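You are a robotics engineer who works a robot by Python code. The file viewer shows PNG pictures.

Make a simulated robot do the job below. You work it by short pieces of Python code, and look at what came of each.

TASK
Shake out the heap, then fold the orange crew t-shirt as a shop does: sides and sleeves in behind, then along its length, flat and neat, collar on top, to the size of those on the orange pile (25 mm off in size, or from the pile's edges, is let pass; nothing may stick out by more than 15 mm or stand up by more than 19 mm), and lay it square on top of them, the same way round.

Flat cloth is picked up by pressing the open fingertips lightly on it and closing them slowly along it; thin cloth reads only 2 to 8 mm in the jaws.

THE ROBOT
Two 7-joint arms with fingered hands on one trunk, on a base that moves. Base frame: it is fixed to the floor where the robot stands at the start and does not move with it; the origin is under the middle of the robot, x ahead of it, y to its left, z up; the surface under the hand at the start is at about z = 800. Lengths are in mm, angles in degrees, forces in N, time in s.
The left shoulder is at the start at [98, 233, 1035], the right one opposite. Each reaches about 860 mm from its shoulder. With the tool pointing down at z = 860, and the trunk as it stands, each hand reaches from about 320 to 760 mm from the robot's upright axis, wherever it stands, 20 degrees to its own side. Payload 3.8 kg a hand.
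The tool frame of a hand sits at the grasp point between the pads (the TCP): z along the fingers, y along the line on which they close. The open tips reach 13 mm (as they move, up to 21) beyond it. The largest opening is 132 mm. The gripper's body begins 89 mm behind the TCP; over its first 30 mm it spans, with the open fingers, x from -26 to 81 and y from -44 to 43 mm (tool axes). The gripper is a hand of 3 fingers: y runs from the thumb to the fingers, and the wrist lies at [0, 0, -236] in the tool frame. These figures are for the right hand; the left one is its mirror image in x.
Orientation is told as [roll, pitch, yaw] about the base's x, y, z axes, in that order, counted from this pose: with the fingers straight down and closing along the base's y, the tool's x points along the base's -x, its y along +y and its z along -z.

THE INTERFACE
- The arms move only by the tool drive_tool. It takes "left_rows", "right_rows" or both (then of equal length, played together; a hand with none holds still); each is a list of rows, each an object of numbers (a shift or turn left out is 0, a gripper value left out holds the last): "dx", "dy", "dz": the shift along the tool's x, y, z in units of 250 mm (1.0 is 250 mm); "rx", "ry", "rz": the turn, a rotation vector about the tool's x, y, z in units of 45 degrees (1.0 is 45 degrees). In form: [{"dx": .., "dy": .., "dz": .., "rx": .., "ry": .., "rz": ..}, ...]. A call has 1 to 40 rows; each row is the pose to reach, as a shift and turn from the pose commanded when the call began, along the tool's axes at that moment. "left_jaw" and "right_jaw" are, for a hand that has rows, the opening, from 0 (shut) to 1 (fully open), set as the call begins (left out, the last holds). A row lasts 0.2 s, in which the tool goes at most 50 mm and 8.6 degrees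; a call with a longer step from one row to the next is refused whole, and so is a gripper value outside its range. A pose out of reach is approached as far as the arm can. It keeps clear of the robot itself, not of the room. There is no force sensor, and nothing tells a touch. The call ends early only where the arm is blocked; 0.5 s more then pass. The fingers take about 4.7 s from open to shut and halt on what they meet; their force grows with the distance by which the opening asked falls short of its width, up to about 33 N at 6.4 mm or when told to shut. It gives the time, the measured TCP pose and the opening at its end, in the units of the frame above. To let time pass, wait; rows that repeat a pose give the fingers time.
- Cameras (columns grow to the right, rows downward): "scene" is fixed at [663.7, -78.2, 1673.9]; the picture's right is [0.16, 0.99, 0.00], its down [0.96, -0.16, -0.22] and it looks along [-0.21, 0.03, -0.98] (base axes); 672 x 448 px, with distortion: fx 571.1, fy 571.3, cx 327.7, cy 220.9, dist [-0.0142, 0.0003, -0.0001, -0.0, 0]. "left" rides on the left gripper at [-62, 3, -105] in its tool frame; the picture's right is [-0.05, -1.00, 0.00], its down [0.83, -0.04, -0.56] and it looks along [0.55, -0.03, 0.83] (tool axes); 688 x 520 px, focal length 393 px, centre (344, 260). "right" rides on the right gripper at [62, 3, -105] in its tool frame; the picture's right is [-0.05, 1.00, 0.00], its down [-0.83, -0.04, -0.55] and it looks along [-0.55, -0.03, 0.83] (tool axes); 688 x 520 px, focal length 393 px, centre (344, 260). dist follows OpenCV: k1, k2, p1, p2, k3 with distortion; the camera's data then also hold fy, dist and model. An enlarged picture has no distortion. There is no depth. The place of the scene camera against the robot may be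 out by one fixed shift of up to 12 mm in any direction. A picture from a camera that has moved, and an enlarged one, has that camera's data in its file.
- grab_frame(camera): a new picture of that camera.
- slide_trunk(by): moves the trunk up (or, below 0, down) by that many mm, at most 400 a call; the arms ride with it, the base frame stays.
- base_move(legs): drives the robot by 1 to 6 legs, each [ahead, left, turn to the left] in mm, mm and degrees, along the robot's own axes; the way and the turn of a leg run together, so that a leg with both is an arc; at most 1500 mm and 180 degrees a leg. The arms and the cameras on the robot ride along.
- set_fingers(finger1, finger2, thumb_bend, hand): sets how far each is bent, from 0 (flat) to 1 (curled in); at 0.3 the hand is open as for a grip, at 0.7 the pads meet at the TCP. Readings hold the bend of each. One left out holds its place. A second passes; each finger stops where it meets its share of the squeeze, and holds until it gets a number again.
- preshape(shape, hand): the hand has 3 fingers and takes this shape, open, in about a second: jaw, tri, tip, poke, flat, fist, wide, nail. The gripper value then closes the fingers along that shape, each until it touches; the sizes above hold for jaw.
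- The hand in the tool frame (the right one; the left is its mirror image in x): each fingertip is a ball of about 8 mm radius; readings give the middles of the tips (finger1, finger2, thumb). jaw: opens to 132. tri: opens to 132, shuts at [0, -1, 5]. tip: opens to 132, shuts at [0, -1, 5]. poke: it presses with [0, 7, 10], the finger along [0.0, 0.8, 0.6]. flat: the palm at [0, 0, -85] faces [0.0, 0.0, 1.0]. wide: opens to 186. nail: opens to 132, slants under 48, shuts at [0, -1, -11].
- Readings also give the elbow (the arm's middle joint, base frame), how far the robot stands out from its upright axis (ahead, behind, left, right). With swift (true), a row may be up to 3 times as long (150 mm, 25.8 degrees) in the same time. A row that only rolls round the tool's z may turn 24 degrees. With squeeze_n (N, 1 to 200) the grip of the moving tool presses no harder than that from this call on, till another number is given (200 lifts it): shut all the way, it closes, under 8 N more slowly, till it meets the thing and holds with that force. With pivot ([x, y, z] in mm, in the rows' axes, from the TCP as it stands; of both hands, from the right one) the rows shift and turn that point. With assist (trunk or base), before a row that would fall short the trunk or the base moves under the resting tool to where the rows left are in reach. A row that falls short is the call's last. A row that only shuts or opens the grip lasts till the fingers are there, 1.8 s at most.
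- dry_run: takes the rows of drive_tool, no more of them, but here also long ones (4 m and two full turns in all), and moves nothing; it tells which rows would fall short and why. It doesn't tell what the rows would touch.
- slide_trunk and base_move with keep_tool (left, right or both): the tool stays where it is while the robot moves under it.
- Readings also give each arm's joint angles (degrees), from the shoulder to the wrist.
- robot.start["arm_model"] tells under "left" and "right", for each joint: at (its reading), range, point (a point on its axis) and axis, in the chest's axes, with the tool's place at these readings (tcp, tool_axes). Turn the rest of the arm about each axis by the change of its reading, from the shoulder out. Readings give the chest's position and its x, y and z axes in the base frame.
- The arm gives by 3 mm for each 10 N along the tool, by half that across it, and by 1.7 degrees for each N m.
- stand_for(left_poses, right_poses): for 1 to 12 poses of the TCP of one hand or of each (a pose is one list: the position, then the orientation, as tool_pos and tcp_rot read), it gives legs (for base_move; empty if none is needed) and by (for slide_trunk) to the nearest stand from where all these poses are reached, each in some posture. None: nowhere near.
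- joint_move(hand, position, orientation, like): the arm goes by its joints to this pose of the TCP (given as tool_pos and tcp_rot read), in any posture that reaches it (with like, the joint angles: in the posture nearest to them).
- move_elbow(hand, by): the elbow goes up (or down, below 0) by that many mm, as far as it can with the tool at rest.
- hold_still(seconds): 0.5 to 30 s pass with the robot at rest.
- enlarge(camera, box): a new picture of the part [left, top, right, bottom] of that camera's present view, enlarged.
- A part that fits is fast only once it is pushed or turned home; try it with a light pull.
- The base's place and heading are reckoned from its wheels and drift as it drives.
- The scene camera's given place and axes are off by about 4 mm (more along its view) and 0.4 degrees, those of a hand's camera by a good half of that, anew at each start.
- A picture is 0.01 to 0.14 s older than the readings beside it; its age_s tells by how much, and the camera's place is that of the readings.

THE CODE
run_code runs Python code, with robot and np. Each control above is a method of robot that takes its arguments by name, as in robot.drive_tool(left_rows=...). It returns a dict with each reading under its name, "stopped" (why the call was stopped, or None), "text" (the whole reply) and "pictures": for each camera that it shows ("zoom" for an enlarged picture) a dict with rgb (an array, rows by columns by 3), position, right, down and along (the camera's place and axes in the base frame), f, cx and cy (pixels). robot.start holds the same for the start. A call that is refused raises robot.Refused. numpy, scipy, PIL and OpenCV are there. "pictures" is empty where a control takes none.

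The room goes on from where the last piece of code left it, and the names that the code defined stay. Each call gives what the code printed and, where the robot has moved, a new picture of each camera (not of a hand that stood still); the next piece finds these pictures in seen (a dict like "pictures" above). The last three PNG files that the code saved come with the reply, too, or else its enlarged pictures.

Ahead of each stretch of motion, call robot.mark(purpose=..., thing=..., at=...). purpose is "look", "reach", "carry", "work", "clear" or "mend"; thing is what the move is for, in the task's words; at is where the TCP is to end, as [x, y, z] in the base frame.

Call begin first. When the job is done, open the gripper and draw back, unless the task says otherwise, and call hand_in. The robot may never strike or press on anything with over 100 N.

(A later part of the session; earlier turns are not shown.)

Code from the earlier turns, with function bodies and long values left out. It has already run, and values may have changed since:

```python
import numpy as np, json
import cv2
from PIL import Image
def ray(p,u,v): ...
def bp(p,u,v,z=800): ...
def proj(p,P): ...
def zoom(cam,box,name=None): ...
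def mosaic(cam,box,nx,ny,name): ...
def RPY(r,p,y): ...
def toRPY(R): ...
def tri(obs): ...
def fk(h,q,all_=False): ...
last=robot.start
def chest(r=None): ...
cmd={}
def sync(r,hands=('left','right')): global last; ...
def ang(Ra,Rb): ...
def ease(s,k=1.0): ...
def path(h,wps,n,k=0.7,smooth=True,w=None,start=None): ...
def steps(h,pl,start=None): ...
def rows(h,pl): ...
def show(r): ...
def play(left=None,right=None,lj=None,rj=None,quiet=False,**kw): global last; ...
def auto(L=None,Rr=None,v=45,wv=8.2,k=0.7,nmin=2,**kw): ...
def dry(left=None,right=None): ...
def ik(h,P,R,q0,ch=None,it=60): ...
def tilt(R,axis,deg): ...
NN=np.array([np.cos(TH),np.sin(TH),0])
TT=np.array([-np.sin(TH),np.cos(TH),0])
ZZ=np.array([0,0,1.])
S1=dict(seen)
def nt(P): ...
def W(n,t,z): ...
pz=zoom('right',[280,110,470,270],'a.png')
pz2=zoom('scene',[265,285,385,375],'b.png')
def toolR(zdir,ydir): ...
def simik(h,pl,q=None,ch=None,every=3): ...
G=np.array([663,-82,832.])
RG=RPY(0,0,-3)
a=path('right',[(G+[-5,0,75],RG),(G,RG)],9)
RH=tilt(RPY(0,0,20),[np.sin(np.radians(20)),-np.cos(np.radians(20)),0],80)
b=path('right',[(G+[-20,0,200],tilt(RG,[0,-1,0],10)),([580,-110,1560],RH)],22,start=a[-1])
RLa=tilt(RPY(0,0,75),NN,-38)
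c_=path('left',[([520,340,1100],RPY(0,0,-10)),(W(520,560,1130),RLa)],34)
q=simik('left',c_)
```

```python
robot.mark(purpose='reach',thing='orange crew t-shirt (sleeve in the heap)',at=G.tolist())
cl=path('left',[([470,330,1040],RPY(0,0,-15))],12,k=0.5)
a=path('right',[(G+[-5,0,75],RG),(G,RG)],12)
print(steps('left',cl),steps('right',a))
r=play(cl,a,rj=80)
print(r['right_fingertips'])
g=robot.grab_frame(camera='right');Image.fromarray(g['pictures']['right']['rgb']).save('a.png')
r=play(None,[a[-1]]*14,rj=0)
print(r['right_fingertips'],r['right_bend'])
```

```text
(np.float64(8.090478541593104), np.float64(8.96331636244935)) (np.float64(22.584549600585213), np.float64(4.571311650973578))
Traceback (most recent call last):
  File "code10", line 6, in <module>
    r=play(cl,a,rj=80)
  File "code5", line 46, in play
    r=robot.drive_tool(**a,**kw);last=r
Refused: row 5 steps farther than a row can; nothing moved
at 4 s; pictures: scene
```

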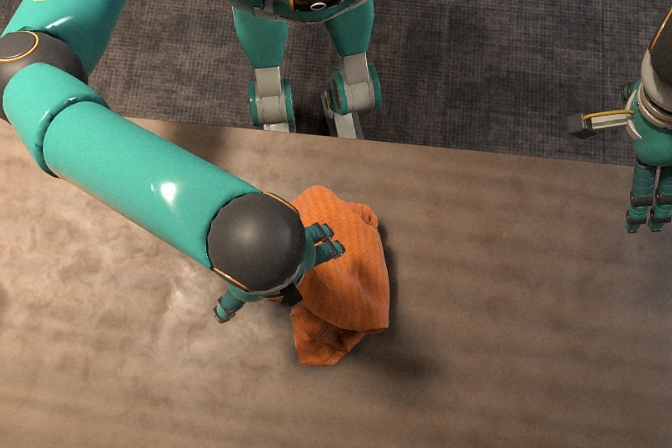

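```python
cl,a=auto([([470,330,1040],RPY(0,0,-15))],[(G+[-5,0,75],RG),(G,RG)],k=0.5)
r=play(cl,a,rj=80)
print(r['right_fingertips'])
g=robot.grab_frame(camera='right');Image.fromarray(g['pictures']['right']['rgb']).save('a.png')
r=play(None,[a[-1]]*14,rj=0)
print(r['right_fingertips'],r['right_bend'])
```

```text
t 7.1 stopped None
  left [470.0, 329.7, 1039.9] [0.0, 0.2, -15.2] w 132.0 q [153.5, 91.1, -94.4, 97.4, -63.5, 107.5, -65.3]
  right [663.7, -82.4, 831.9] [-0.1, 0.2, -2.7] w 79.6 q [125.1, 36.2, -85.1, 49.9, -79.0, 88.9, 133.3]
[[11.5, 47.9, 6.2], [-11.6, 47.6, 5.7], [0.3, -49.1, 5.4]]
t 12.0 stopped None
  left [470.3, 330.0, 1039.8] [0.0, 0.2, -15.3] w 132.0 q [153.5, 91.1, -94.4, 97.3, -63.5, 107.5, -65.4]
  right [663.6, -82.3, 832.2] [-0.2, 0.2, -2.7] w 0.0 q [125.1, 36.2, -85.1, 49.9, -79.1, 88.9, 133.3]
[[12.6, 5.2, 6.2], [-12.3, -4.9, 2.6], [-0.6, -2.1, 3.2]] [0.71, 0.75, 0.7]
at 12 s; pictures: scene, right, left, a.png
```

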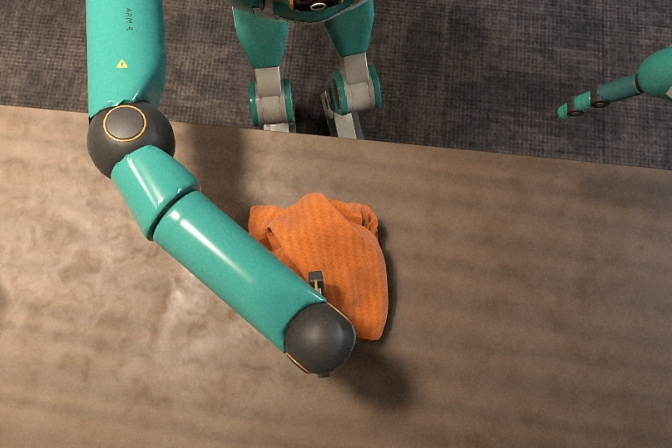

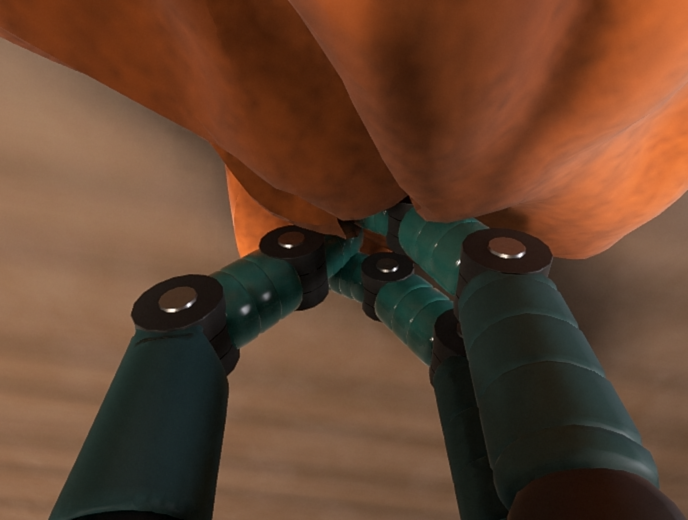

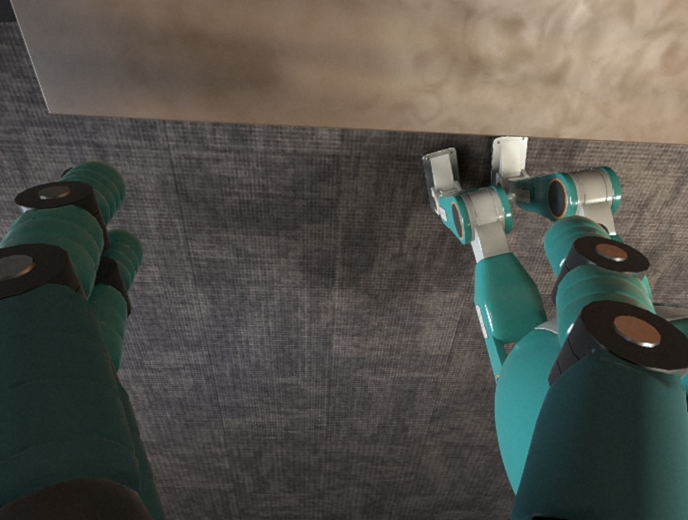

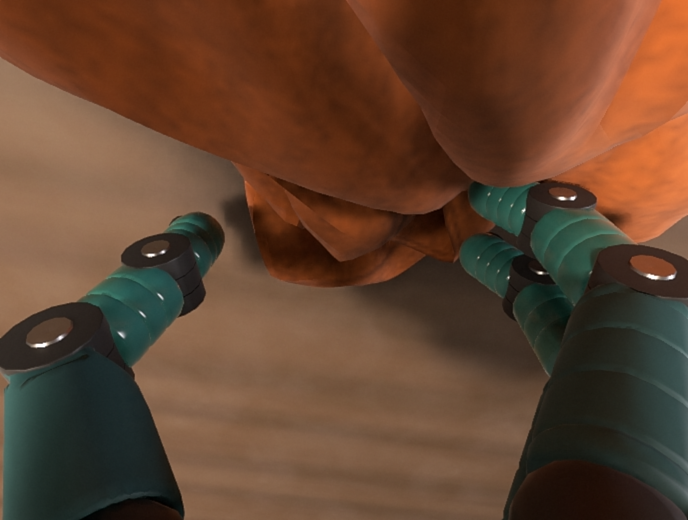

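```python
zoom('right',[270,160,450,300],'a.png')
robot.mark(purpose='work',thing='orange crew t-shirt: lift it out of the heap',at=[645,-82,960])
_,b=auto(None,[(G+[-15,0,130],RG)],v=25)
r=play(None,b)
print(r['right_fingertips'],r['right_bend'])
```

```text
t 14.1 stopped None
  left [470.3, 330.0, 1039.8] [0.0, 0.2, -15.3] w 132.0 q [153.5, 91.1, -94.4, 97.3, -63.5, 107.5, -65.4]
  right [647.8, -82.6, 962.6] [-0.2, 0.1, -3.2] w 0.0 q [136.3, 37.4, -82.3, 46.3, -75.7, 101.3, 132.8]
[[11.9, 3.7, 5.7], [-12.5, -5.3, 2.1], [-0.6, -2.1, 3.2]] [0.71, 0.75, 0.7]
at 14 s; pictures: scene, right, a.png
```

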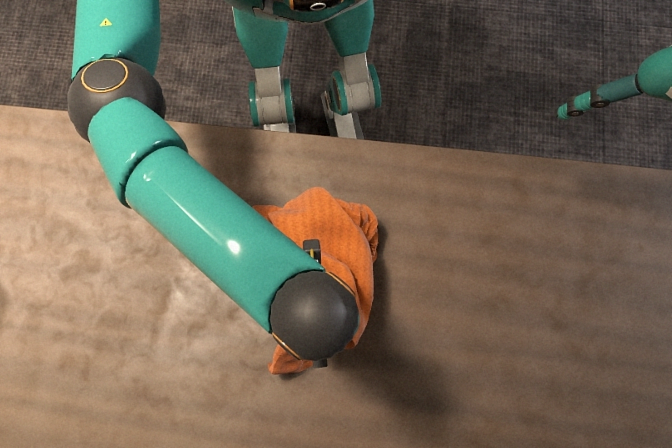

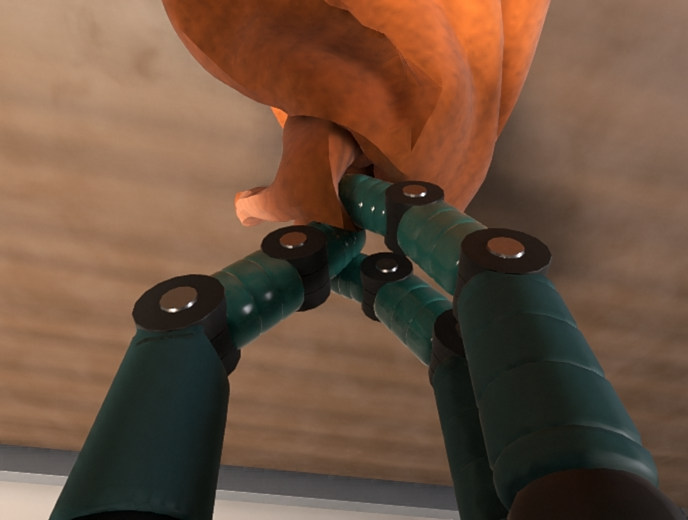

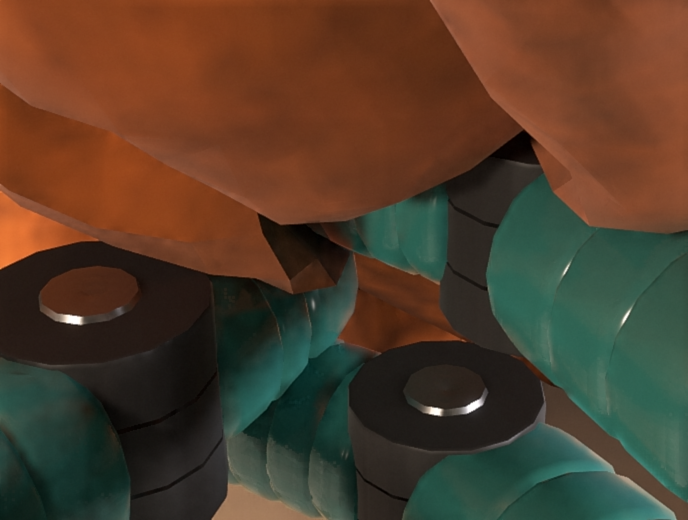

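```python
CAM={'left':dict(o=np.array([-62,3,-105.]),al=np.array([.55,-.03,.83]),ri=np.array([-.05,-1,0.]),dn=np.array([.83,-.04,-.56])),
     'right':dict(o=np.array([62,3,-105.]),al=np.array([-.55,-.03,.83]),ri=np.array([-.05,1,0.]),dn=np.array([-.83,-.04,-.55]))}
def camof(h,P,R):
    k=CAM[h];return dict(position=np.array(P)+R@k['o'],along=R@k['al'],right=R@k['ri'],down=R@k['dn'],f=392.8,cx=344,cy=260)
def azel(az,el): 
    az,el=np.radians([az,el]);return np.array([np.cos(el)*np.cos(az),np.cos(el)*np.sin(az),np.sin(el)])
def pose(yaw,az,tl):
    "tool-down pose with this yaw, fingers then tilted by tl toward azimuth az"
    return tilt(RPY(0,0,yaw),[np.sin(np.radians(az)),-np.cos(np.radians(az)),0],tl)
res=[]
for P in [(480,330,1000),(520,330,1100),(450,380,1100),(550,380,1000),(480,280,950)]:
  for yaw in(-40,0,30,60,90,120):
    for az in(-30,-50,-70):
      for tl in(45,65,90,110):
        R=pose(yaw,az,tl);cm=camof('left',P,R)
        T=np.array([[600,-100,1450],[600,-100,830],W(600,-700,830)])
        if ((T-cm['position'])@cm['along']<0).any():continue
        uv=proj(cm,T)
        m=np.max(np.abs(uv-[344,260])/[344,260])
        if m>1.05: continue
        q,e,ea=ik('left',P,R,last['left_joint angles'],it=30)
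        if e<2 and ea<1: res.append((round(ang(cmd['left'][1],R)),P,yaw,az,tl,round(m,2),uv.round().tolist(),q.round()))
res.sort(key=lambda x:x[0])
for x in res[:25]:print(x)
```

```text
(91, (520, 330, 1100), 0, -70, 90, np.float64(0.91), [[647.0, 23.0], [178.0, 172.0], [312.0, 223.0]], array([ 130.,  114., -102.,   93.,   15.,   66., -113.]))
(91, (450, 380, 1100), 0, -50, 90, np.float64(1.0), [[671.0, 0.0], [287.0, 258.0], [428.0, 311.0]], array([ 152.,  142., -109.,  113.,  -11.,   49., -111.]))
(96, (480, 330, 1000), 60, -70, 65, np.float64(0.88), [[647.0, 429.0], [345.0, 91.0], [311.0, 220.0]], array([ 129.,  120., -100.,  103.,  -14.,   63.,  -39.]))
(96, (520, 330, 1100), 60, -50, 65, np.float64(0.82), [[626.0, 419.0], [237.0, 176.0], [271.0, 320.0]], array([138., 120., -88., 106., -35.,  53., -21.]))
(96, (520, 330, 1100), 60, -70, 65, np.float64(0.78), [[575.0, 393.0], [276.0, 58.0], [282.0, 205.0]], array([136., 110., -90.,  88., -19.,  73., -25.]))
(96, (450, 380, 1100), 60, -50, 65, np.float64(0.82), [[625.0, 368.0], [272.0, 155.0], [286.0, 303.0]], array([141., 133., -88., 108., -32.,  63., -25.]))
(96, (450, 380, 1100), 60, -70, 65, np.float64(0.84), [[594.0, 350.0], [318.0, 41.0], [300.0, 193.0]], array([138., 122., -90.,  91., -19.,  81., -25.]))
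(96, (550, 380, 1000), 60, -50, 65, np.float64(0.93), [[663.0, 476.0], [286.0, 236.0], [294.0, 345.0]], array([ 130.,  119., -100.,   99.,  -20.,   48.,  -49.]))
(96, (550, 380, 1000), 60, -70, 65, np.float64(0.7), [[586.0, 443.0], [313.0, 136.0], [298.0, 235.0]], array([124., 106., -99.,  78.,  -9.,  73., -46.]))
(96, (480, 280, 950), 60, -70, 65, np.float64(1.04), [[703.0, 478.0], [369.0, 105.0], [320.0, 231.0]], array([ 125.,  117., -103.,  112.,  -12.,   50.,  -45.]))
(98, (480, 330, 1000), 30, -50, 90, np.float64(1.01), [[692.0, 164.0], [244.0, 215.0], [323.0, 325.0]], array([ 151.,  136., -129.,  119.,    4.,   37., -110.]))
(98, (480, 330, 1000), 30, -70, 90, np.float64(0.87), [[644.0, 159.0], [204.0, 51.0], [258.0, 181.0]], array([ 125.,  118., -114.,  101.,   20.,   66., -103.]))
(98, (520, 330, 1100), 30, -50, 90, np.float64(0.8), [[620.0, 201.0], [178.0, 250.0], [293.0, 340.0]], array([ 144.,  127., -109.,  113.,    4.,   37.,  -95.]))
(98, (520, 330, 1100), 30, -70, 90, np.float64(0.75), [[572.0, 172.0], [117.0, 65.0], [224.0, 187.0]], array([127., 114., -99.,  93.,  15.,  66., -83.]))
(98, (450, 380, 1100), 30, -50, 90, np.float64(0.72), [[592.0, 164.0], [192.0, 211.0], [295.0, 318.0]], array([ 147.,  141., -107.,  113.,   -6.,   49.,  -85.]))
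(98, (450, 380, 1100), 30, -70, 90, np.float64(0.93), [[566.0, 124.0], [140.0, 17.0], [230.0, 164.0]], array([ 133.,  126., -104.,   95.,   10.,   74.,  -80.]))
(98, (550, 380, 1000), 30, -50, 90, np.float64(0.96), [[674.0, 222.0], [257.0, 266.0], [327.0, 345.0]], array([ 136.,  119., -124.,   99.,   27.,   49., -125.]))
(98, (550, 380, 1000), 30, -70, 90, np.float64(0.75), [[602.0, 203.0], [207.0, 114.0], [256.0, 201.0]], array([ 112.,  104., -105.,   77.,   25.,   78., -101.]))
(111, (480, 330, 1000), 0, -70, 110, np.float64(0.97), [[529.0, 8.0], [112.0, 176.0], [229.0, 251.0]], array([ 124.,  109., -128.,  100.,   44.,   82., -155.]))
(111, (520, 330, 1100), 0, -50, 110, np.float64(0.64), [[551.0, 93.0], [221.0, 385.0], [371.0, 402.0]], array([ 158.,  127., -135.,  113.,   40.,   43., -165.]))
(111, (520, 330, 1100), 0, -70, 110, np.float64(0.86), [[479.0, 60.0], [49.0, 238.0], [205.0, 276.0]], array([ 127.,  111., -113.,   95.,   42.,   73., -137.]))
(111, (450, 380, 1100), 0, -50, 110, np.float64(0.68), [[506.0, 83.0], [211.0, 345.0], [359.0, 381.0]], array([ 150.,  142., -123.,  115.,   24.,   49., -149.]))
(111, (450, 380, 1100), 0, -70, 110, np.float64(0.9), [[447.0, 25.0], [40.0, 187.0], [197.0, 254.0]], array([ 140.,  125., -123.,   98.,   31.,   77., -129.]))
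(111, (550, 380, 1000), 0, -70, 110, np.float64(0.74), [[521.0, 67.0], [150.0, 225.0], [240.0, 268.0]], array([ 108.,   97., -113.,   75.,   49.,   91., -146.]))
(112, (480, 330, 1000), 60, -30, 90, np.float64(0.87), [[643.0, 323.0], [212.0, 307.0], [266.0, 461.0]], array([ 147.,  144., -126.,  137.,   19.,    8., -116.]))
at 14 s; pictures: none, as the robot has not moved
```

```python
PH=np.array([590,-110,1510.]);RH=pose(20,20,78)
pl,pr=auto([([520,350,1100],pose(50,-62,65))],[([625,-90,1200],pose(5,10,30)),(PH,RH)],v=45)
print(len(pl));d=dry(pl,pr)
if 'every row' in d['text']:
    robot.mark(purpose='work',thing='orange crew t-shirt: lift it to shake it out',at=PH.tolist())
    r=play(pl,pr);print(r['right_fingertips'])
```

```text
17
every row is in reach
left fingertips at the last pose, as now bent (base frame): [[493.0, 366.0, 1032.0], [475.0, 352.0, 1040.0], [561.0, 334.0, 1161.0]]
right fingertips at the last pose, as now bent (base frame): [[592.0, -105.0, 1497.0], [596.0, -113.0, 1521.0], [593.0, -110.0, 1509.0]]
t 18.8 stopped None
  left [520.1, 350.3, 1100.0] [-63.2, 19.9, 37.5] w 132.0 q [144.3, 114.9, -97.2, 91.6, -23.8, 67.8, -36.6]
  right [590.1, -109.3, 1510.6] [-0.4, -77.9, 20.2] w 0.0 q [167.1, 49.2, -50.2, 49.3, -110.9, 81.9, 109.3]
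[[11.4, 6.6, 6.9], [-11.9, -6.3, 1.9], [0.4, 1.2, 0.8]]
at 19 s; pictures: scene, right, left
```

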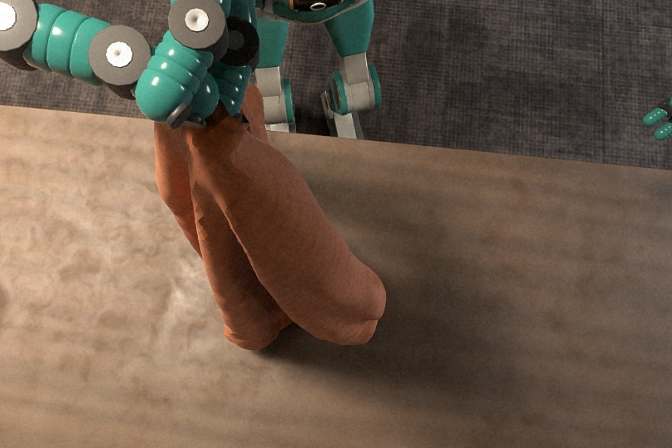

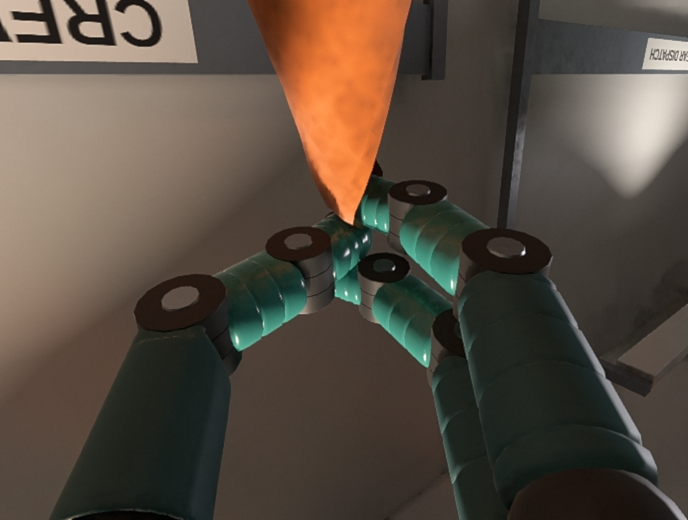

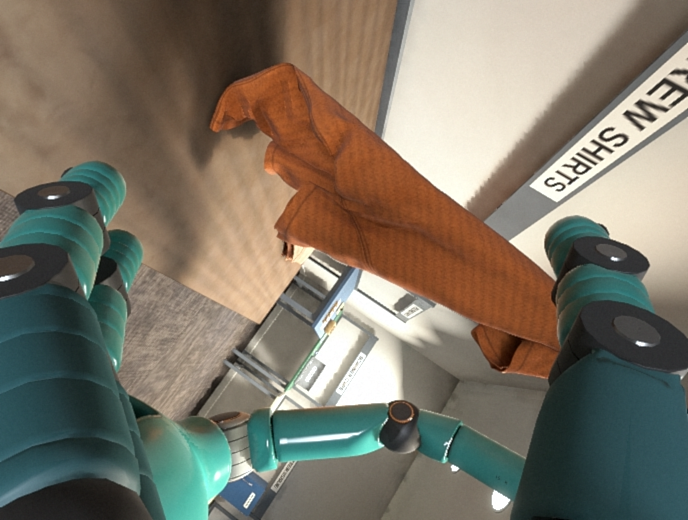

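```python
def tiles(cam,box,zf=3):
    Wd,Hd=(672,448) if cam=='scene' else (688,520)
    l,t,r_,b=box;w=Wd/zf;h=Hd/zf
    nx=max(1,int(np.ceil((r_-l)/(w*0.94))));ny=max(1,int(np.ceil((b-t)/(h*0.94))))
    out=[]
    for y in (np.linspace(t,b-h,ny) if ny>1 else [(t+b-h)/2]):
        for x in (np.linspace(l,r_-w,nx) if nx>1 else [(l+r_-w)/2]):
            x=float(np.clip(x,0,Wd-w));y=float(np.clip(y,0,Hd-h))
            out.append(zoom(cam,[x,y,x+w,y+h]))
    return out
def sample(ps,X):
    H,Wd=X.shape[:2];im=np.zeros((H,Wd,3),np.float32);wt=np.zeros((H,Wd),np.float32)
    for p in ps:
        uv=proj(p,X.reshape(-1,3)).reshape(H,Wd,2).astype(np.float32)
        front=((X-np.array(p['position']))@np.array(p['along']))>0
        h_,w_=p['rgb'].shape[:2]
        m=np.minimum(np.minimum(uv[...,0],w_-1-uv[...,0]),np.minimum(uv[...,1],h_-1-uv[...,1]))
        m=np.clip(m,0,15)*front*p['f']**3/1e9
        im+=cv2.remap(p['rgb'],uv[...,0],uv[...,1],cv2.INTER_LINEAR)*m[...,None];wt+=m
    return (im/np.maximum(wt,1e-9)[...,None]).clip(0,255).astype(np.uint8)
def virt(ps,target,f=900,size=(900,1200),name=None):
    o=np.array(ps[0]['position']);al=np.array(target)-o;al/=np.linalg.norm(al)
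    ri=np.cross(al,ZZ);ri/=np.linalg.norm(ri);dn=np.cross(al,ri)
    u,v=np.meshgrid(np.arange(size[0]),np.arange(size[1]))
    X=o+500*(al+((u-size[0]/2)/f)[...,None]*ri+((v-size[1]/2)/f)[...,None]*dn)
    im=sample(ps,X)
    if name:Image.fromarray(im).save(name)
    return dict(rgb=im,position=o,along=al,right=ri,down=dn,f=f,cx=size[0]/2,cy=size[1]/2)
S2=dict(seen)
tl2=tiles('left',[180,40,620,400],3)
V2=virt(tl2+[S2['left']],[590,-110,1130],f=1000,size=(1000,1400),name='a.png')
pp=zoom('left',[235,215,350,302]);virt([pp],bp(pp,344,260,830),f=2400,size=(800,800),name='b.png')
```

```text
at 23 s; pictures: a.png, b.png
```

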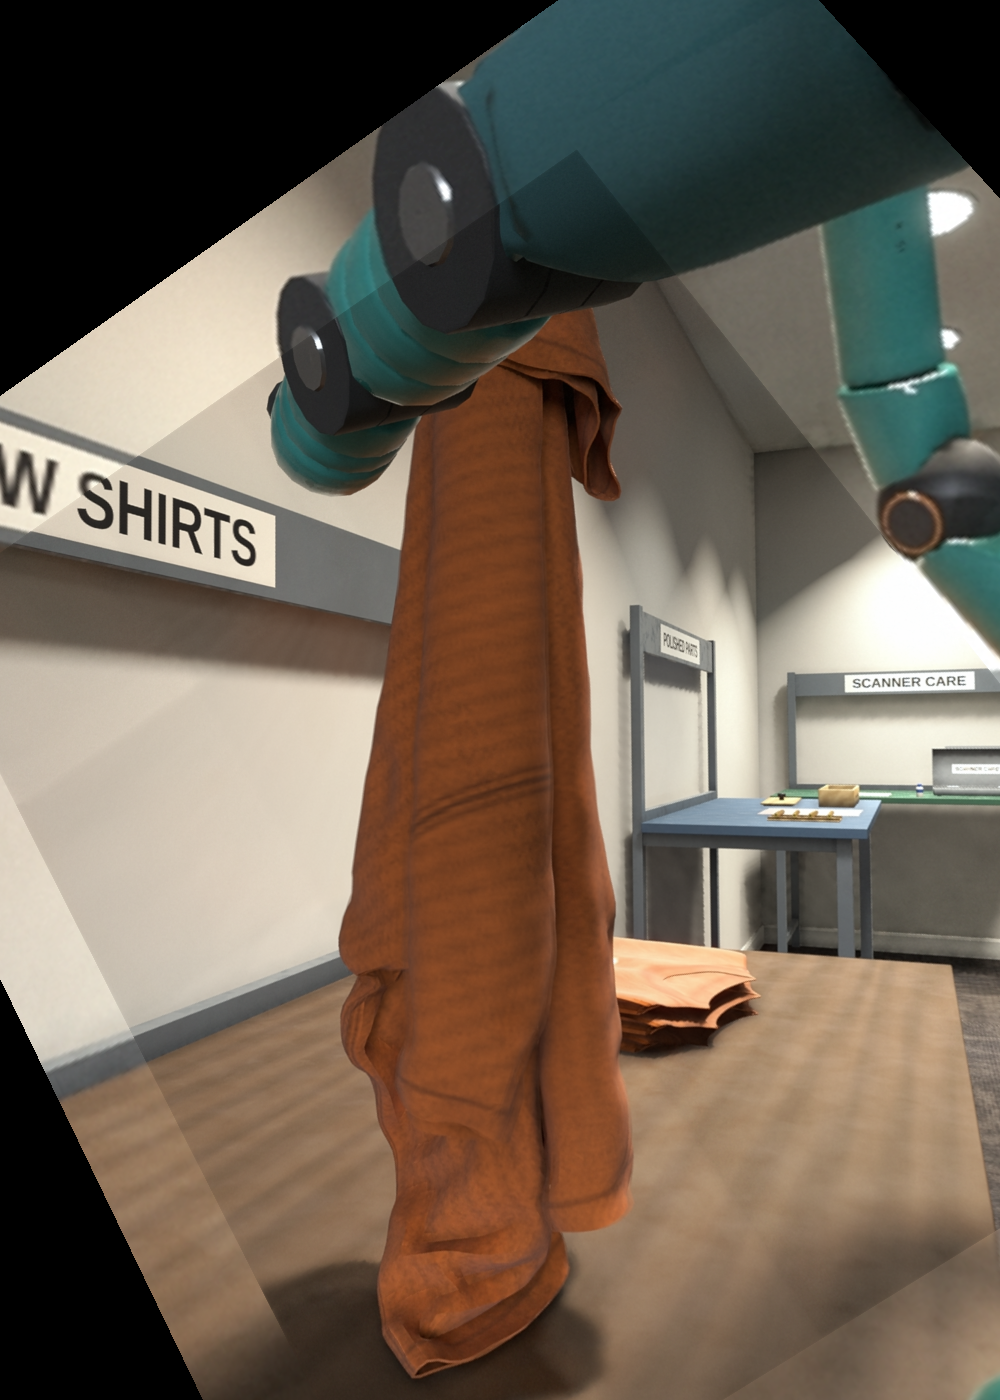

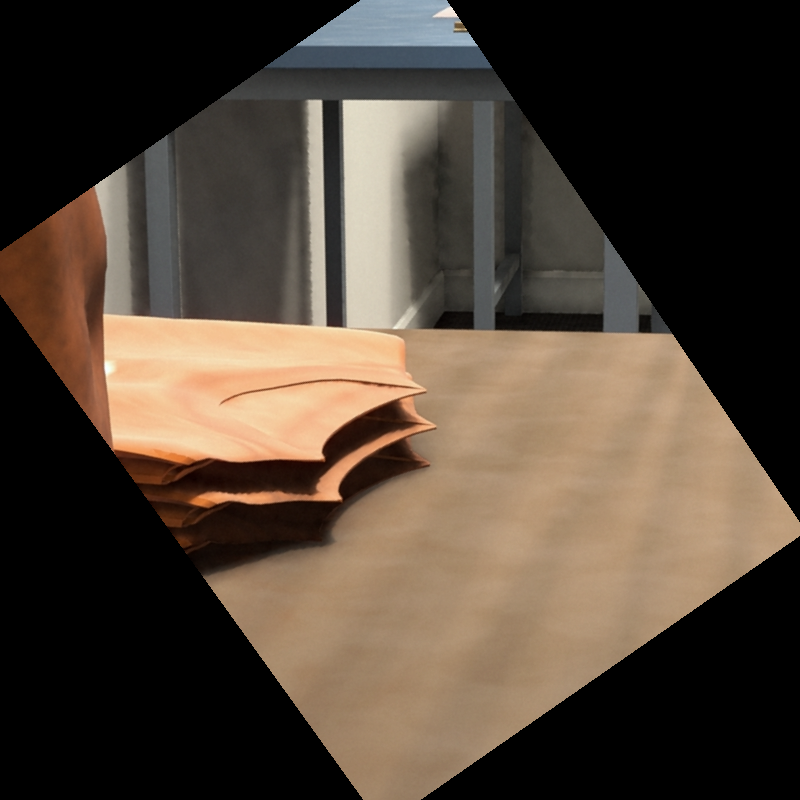

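```python
for uv in[(715,1045),(755,1015),(950,965),(625,1052),(412,1377),(570,1280)]:print(uv,nt(bp(V2,*uv)))
t_=tiles('left',[200,50,420,280],5)
virt(t_,bp(V2,470,1100,930),f=2200,size=(1000,1400),name='a.png')
t_=tiles('left',[400,210,580,390],5)
virt(t_,[590,-110,1340],f=2200,size=(900,1000),name='b.png')
mosaic('scene',[110,60,410,360],2,3,'c.png');
```

```text
(715, 1045) [ 551.1 -399.   800. ]
(755, 1015) [ 528.1 -513.9  800. ]
(950, 965) [ 323.8 -828.5  800. ]
(625, 1052) [ 627.4 -346.5  800. ]
(412, 1377) [603.1 150.1 800. ]
(570, 1280) [557.5  41.9 800. ]
at 23 s; pictures: a.png, b.png, c.png
```

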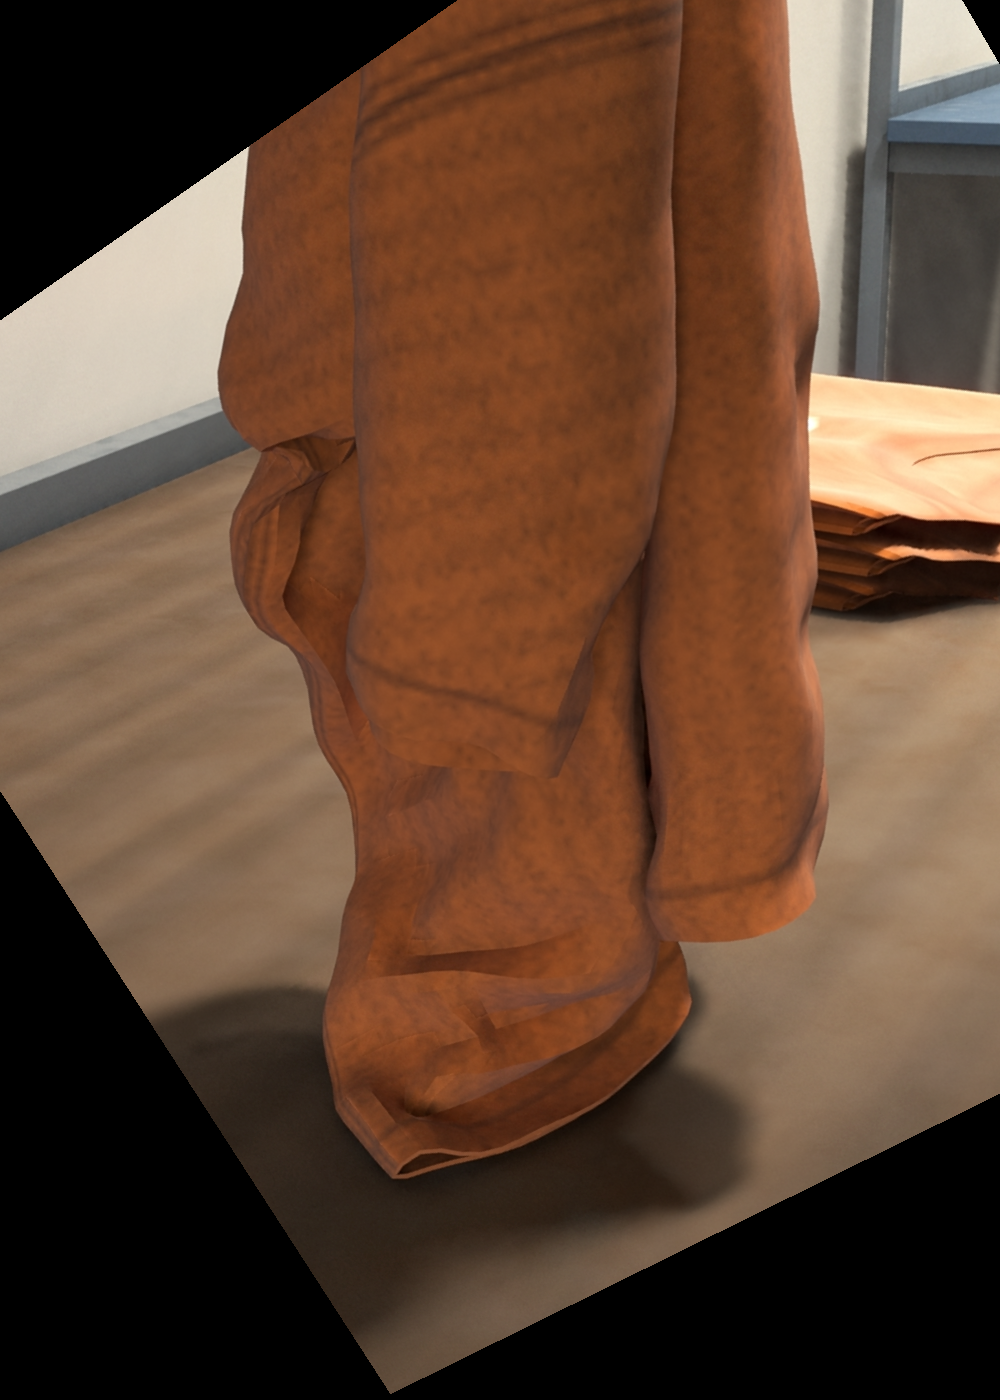

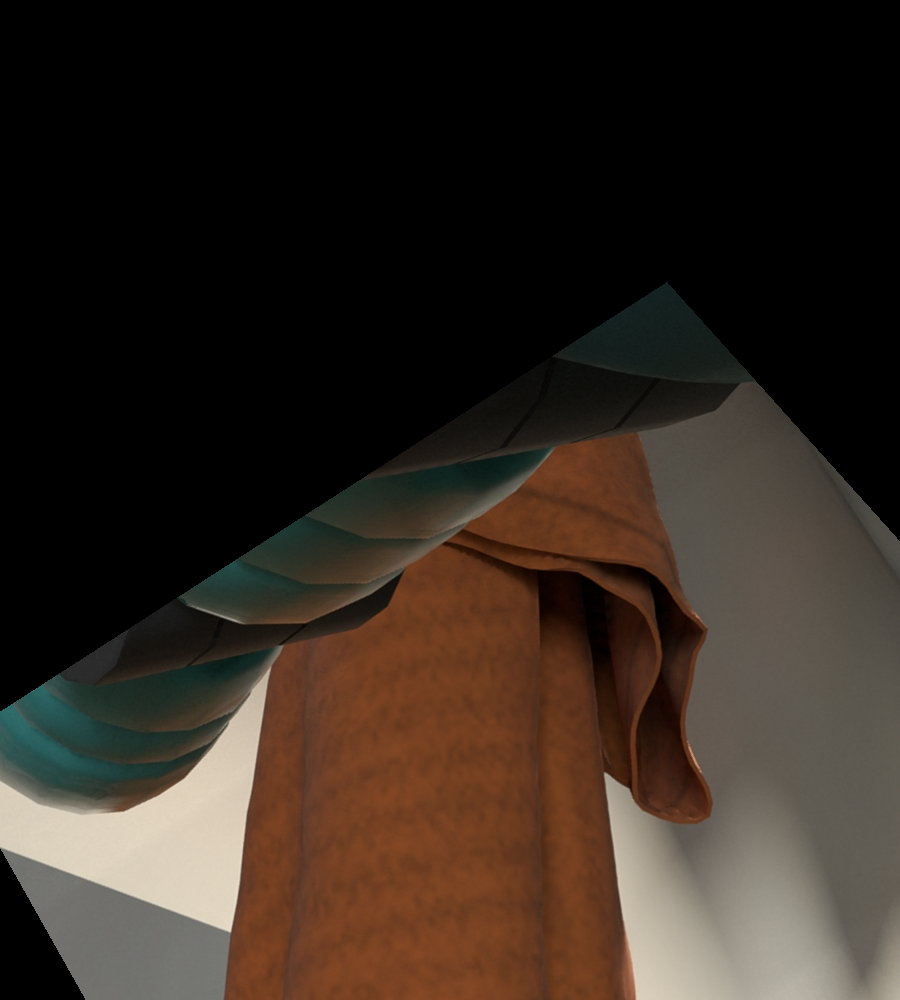

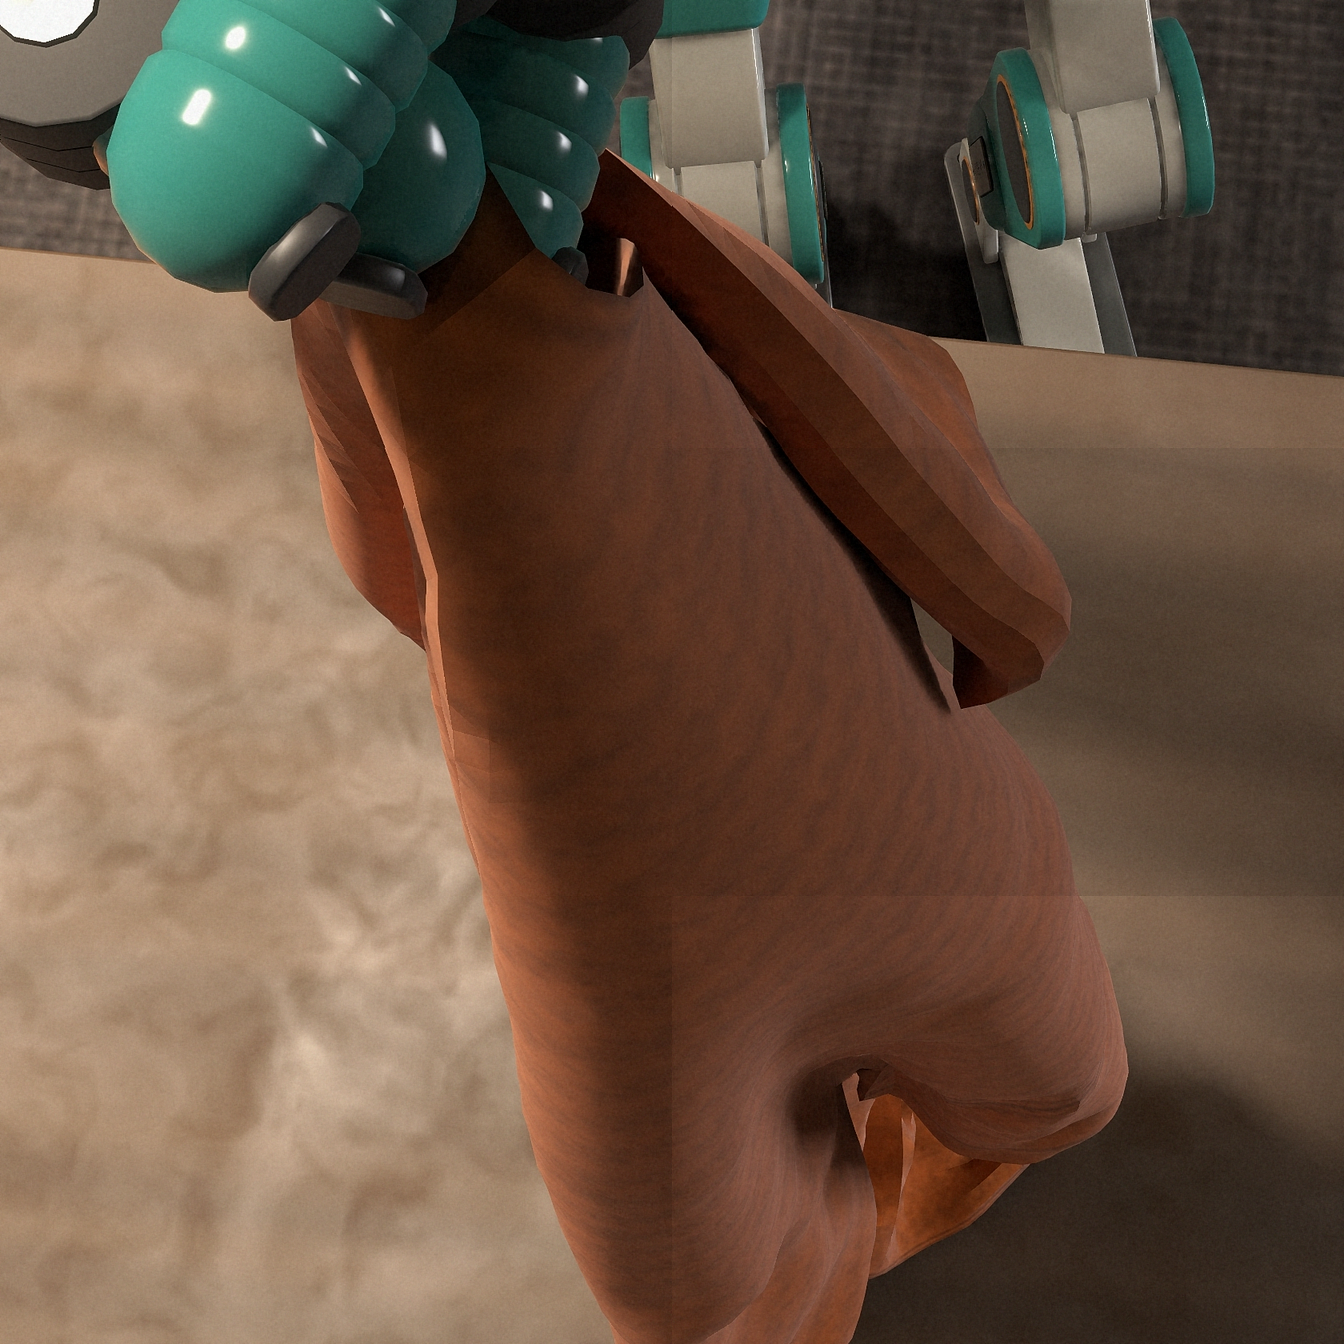

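```python
def grab(cam): return robot.grab_frame(camera=cam)['pictures'][cam]
Sg=grab('scene');Lg=grab('left')
t_=tiles('left',[200,40,560,380],4)
V3=virt(t_+[Lg],[590,-110,1050],f=1500,size=(900,1400),name='a.png')
ts=tiles('scene',[130,70,420,380],4)
def planview(ps,n0,n1,t0,t1,z=800,s=1.5,name=None,grid=0):
    "top view as the robot sees it: up = away (n), left = +t"
    tt,nn=np.meshgrid(t1-np.arange(int((t1-t0)*s))/s,n1-np.arange(int((n1-n0)*s))/s)
    X=nn[...,None]*NN+tt[...,None]*TT+z*ZZ
    im=sample(ps,X);raw=im.copy()
    if grid:
        for n in range(int(np.ceil(n0/grid))*grid,int(n1),grid):
            y=int((n1-n)*s);cv2.putText(im,str(n),(2,y+4),0,0.45,(255,255,255),1)
            for t in range(int(np.ceil(t0/grid))*grid,int(t1),grid):
                x=int((t1-t)*s);cv2.drawMarker(im,(x,y),(0,255,255),cv2.MARKER_CROSS,7,1)
        for t in range(int(np.ceil(t0/grid))*grid,int(t1),grid):
            cv2.putText(im,str(t),(int((t1-t)*s)-14,12),0,0.45,(255,255,255),1)
    if name:Image.fromarray(im).save(name)
    return dict(im=im,raw=raw,n1=n1,t1=t1,s=s,z=z)
pz=zoom('scene',[200,170,440,380],'b.png')
print(robot.grab_frame(camera='scene')['text'])
```

```text
taken
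at 23 s; pictures: a.png, b.png
```

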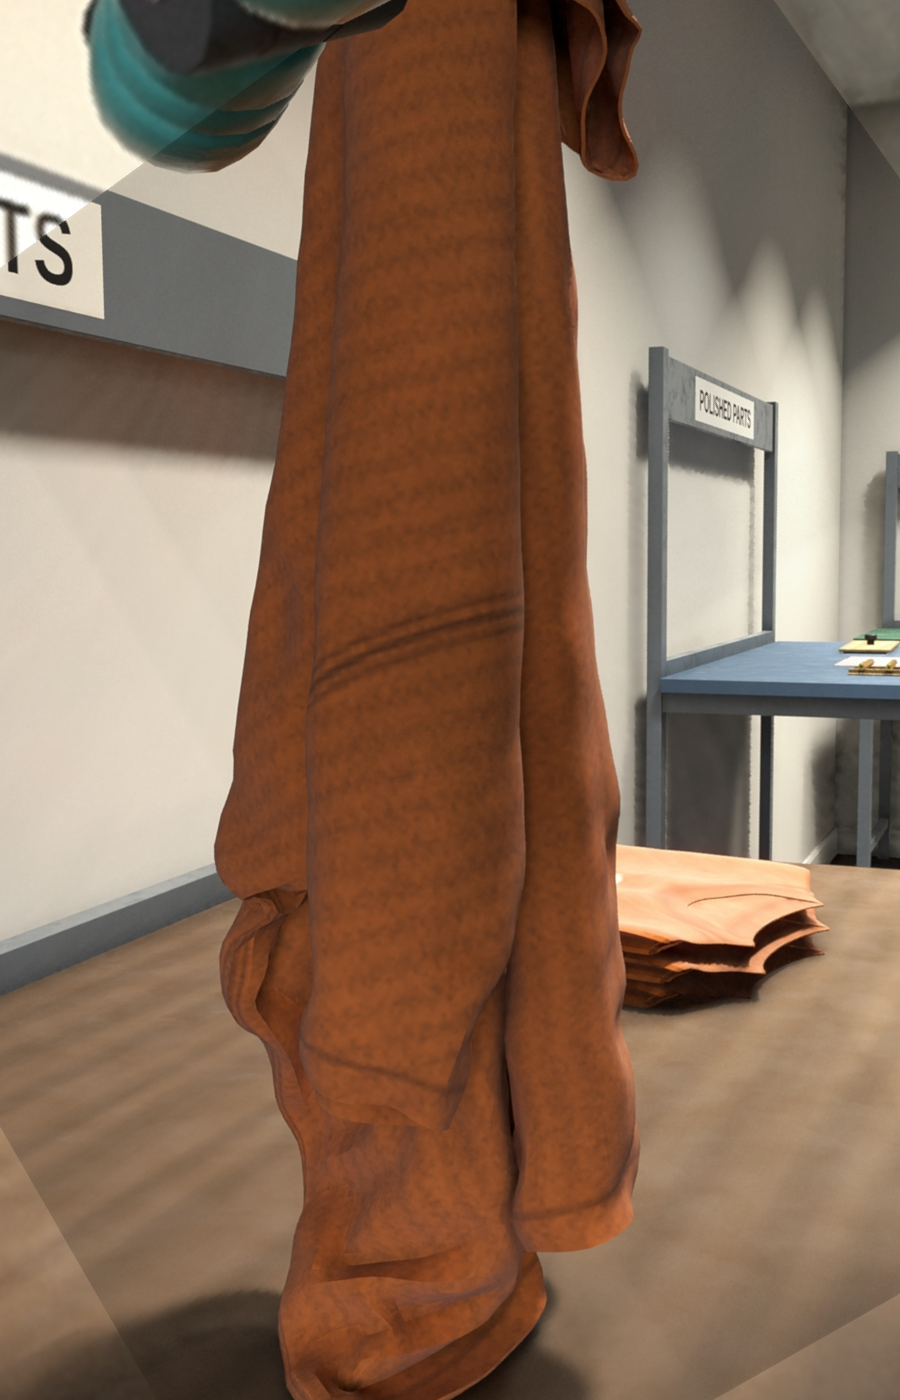

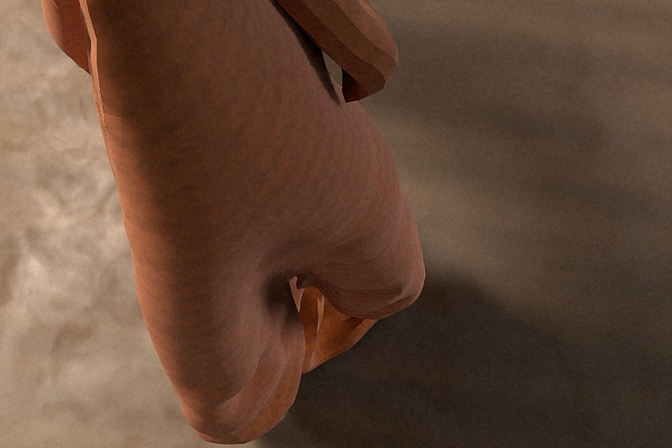

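```python
print('notch',tri([(V3,290,895),(pz,293,278)]))
print('tip',tri([(V3,447,1128),(pz,425,280)]))
print('hem l',tri([(V3,303,1060),(pz,375,318)]))
print('lobe',tri([(V3,217,860),(pz,250,442)]))
print('flapA',tri([(V3,625,178),(pz,350,100)]))
print(V3['position'])
for uv in[(520,615),(313,690),(447,1128),(600,615),(505,970)]:
    d=ray(V3,*uv);print(uv,[ (V3['position']+d*(y-V3['position'][1])/d[1]).round() for y in(-20,-60,-100)])
im=pz['rgb'].copy()
for uv,col in[((520,615),(0,255,0)),((313,690),(0,255,255)),((447,1128),(255,255,0)),((303,1060),(255,0,255))]:
    d=ray(V3,*uv)
    for y in range(-140,21,20):
        X=V3['position']+d*(y-V3['position'][1])/d[1];u=proj(pz,X).astype(int);cv2.circle(im,tuple(u),2,col,-1);cv2.putText(im,str(y),tuple(u),0,0.3,col,1)
Image.fromarray(im).resize((1344,896)).save('b.png')
```

```text
notch (array([627.6, -96.9, 976.9]), [23.95368521816061, 23.953685218160604])
tip (array([597.1, -26.2, 908.4]), [15.883610045122962, 15.883610045122824])
hem l (array([635.1, -58.2, 920.9]), [3.751077492416428, 3.7510774924163175])
lobe (array([ 691.4, -139.3,  976.6]), [1.8692590544110315, 1.8692590544111687])
flapA (array([ 543.7,  -62. , 1231.3]), [19.95334443337582, 19.953344433376127])
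[ 521.3  470.2 1120.3]
(520, 615) [array([ 556.,  -20., 1089.]), array([ 559.,  -60., 1087.]), array([ 562., -100., 1084.])]
(313, 690) [array([ 626.,  -20., 1064.]), array([ 634.,  -60., 1059.]), array([ 643., -100., 1054.])]
(447, 1128) [array([580., -20., 913.]), array([585., -60., 896.]), array([ 590., -100.,  879.])]
(600, 615) [array([ 530.,  -20., 1089.]), array([ 531.,  -60., 1087.]), array([ 532., -100., 1084.])]
(505, 970) [array([561., -20., 969.]), array([564., -60., 957.]), array([ 567., -100.,  945.])]
at 23 s; pictures: b.png
```

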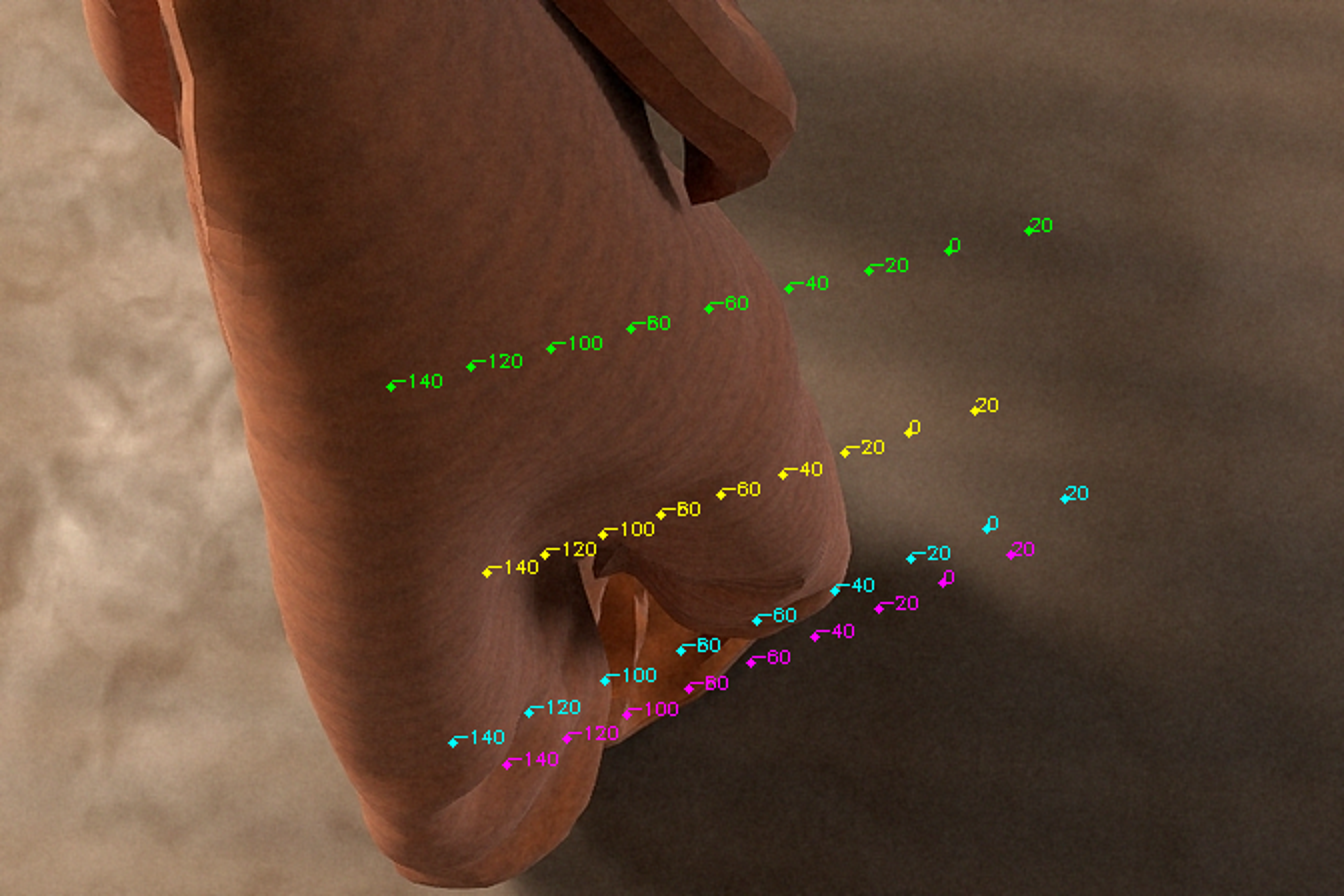

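```python
RB=pose(97,-83,85)
pl,_=auto([([556,60,1088],RB)],None,v=40)
d=dry(pl+path('left',[([573,-62,1080],RB)],4,start=pl[-1]),None)
if 'every row' in d['text']:
    robot.mark(purpose='reach',thing='orange crew t-shirt (free shoulder)',at=[573,-62,1080])
    r=play(pl,None,lj=85)
```

```text
every row is in reach
left fingertips at the last pose, as now bent (base frame): [[500.0, -75.0, 1067.0], [500.0, -77.0, 1091.0], [648.0, -57.0, 1079.0]]
t 26.2 stopped None
  left [556.4, 59.7, 1087.5] [-0.2, 84.9, 96.8] w 83.8 q [131.9, 83.9, -95.6, 101.1, 15.5, 39.8, -2.8]
  right [590.3, -109.5, 1509.9] [-0.2, -77.9, 20.0] w 0.0 q [166.9, 49.4, -50.2, 49.7, -110.9, 82.0, 109.5]
at 26 s; pictures: scene, left
```

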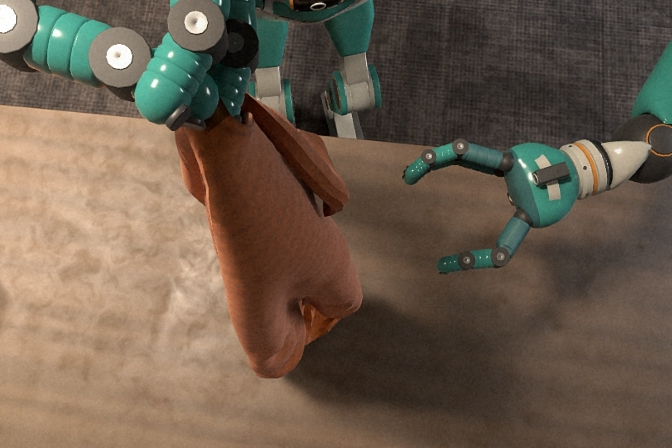

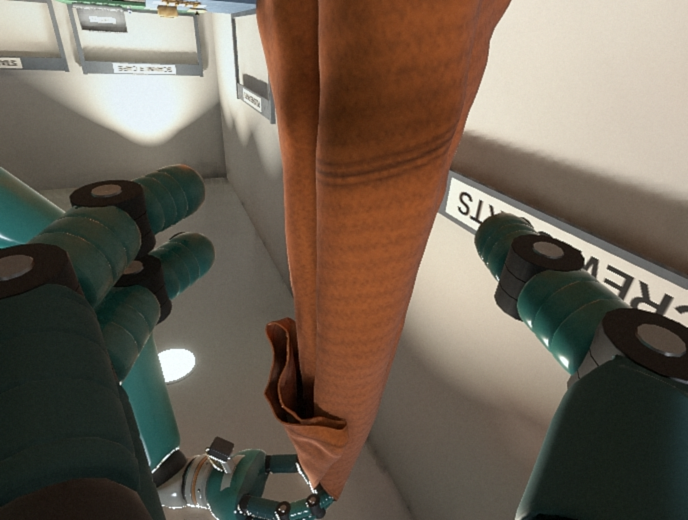

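```python
L1=seen['left']
print('seam r',tri([(V3,520,615),(L1,317,171)]))
print('seam l',tri([(V3,313,690),(L1,452,135)]))
print('seam mid',tri([(V3,420,630),(L1,385,166)]))
print('flapA',tri([(V3,620,178),(L1,283,320)]))
pa=zoom('left',[240,300,400,520],'a.png')
pb=zoom('left',[250,0,510,200],'b.png')
```

```text
seam r (array([ 555.3,  -22. , 1089.1]), [1.0580207868843967, 1.058020786884666])
seam l (array([ 620.8,  -14.3, 1066.7]), [4.150047179159652, 4.150047179159851])
seam mid (array([ 588. ,  -17.4, 1084.6]), [0.9916977873425142, 0.9916977873423914])
flapA (array([ 530. , -110.8, 1246.8]), [3.5893846493541304, 3.5893846493540114])
at 26 s; pictures: a.png, b.png
```

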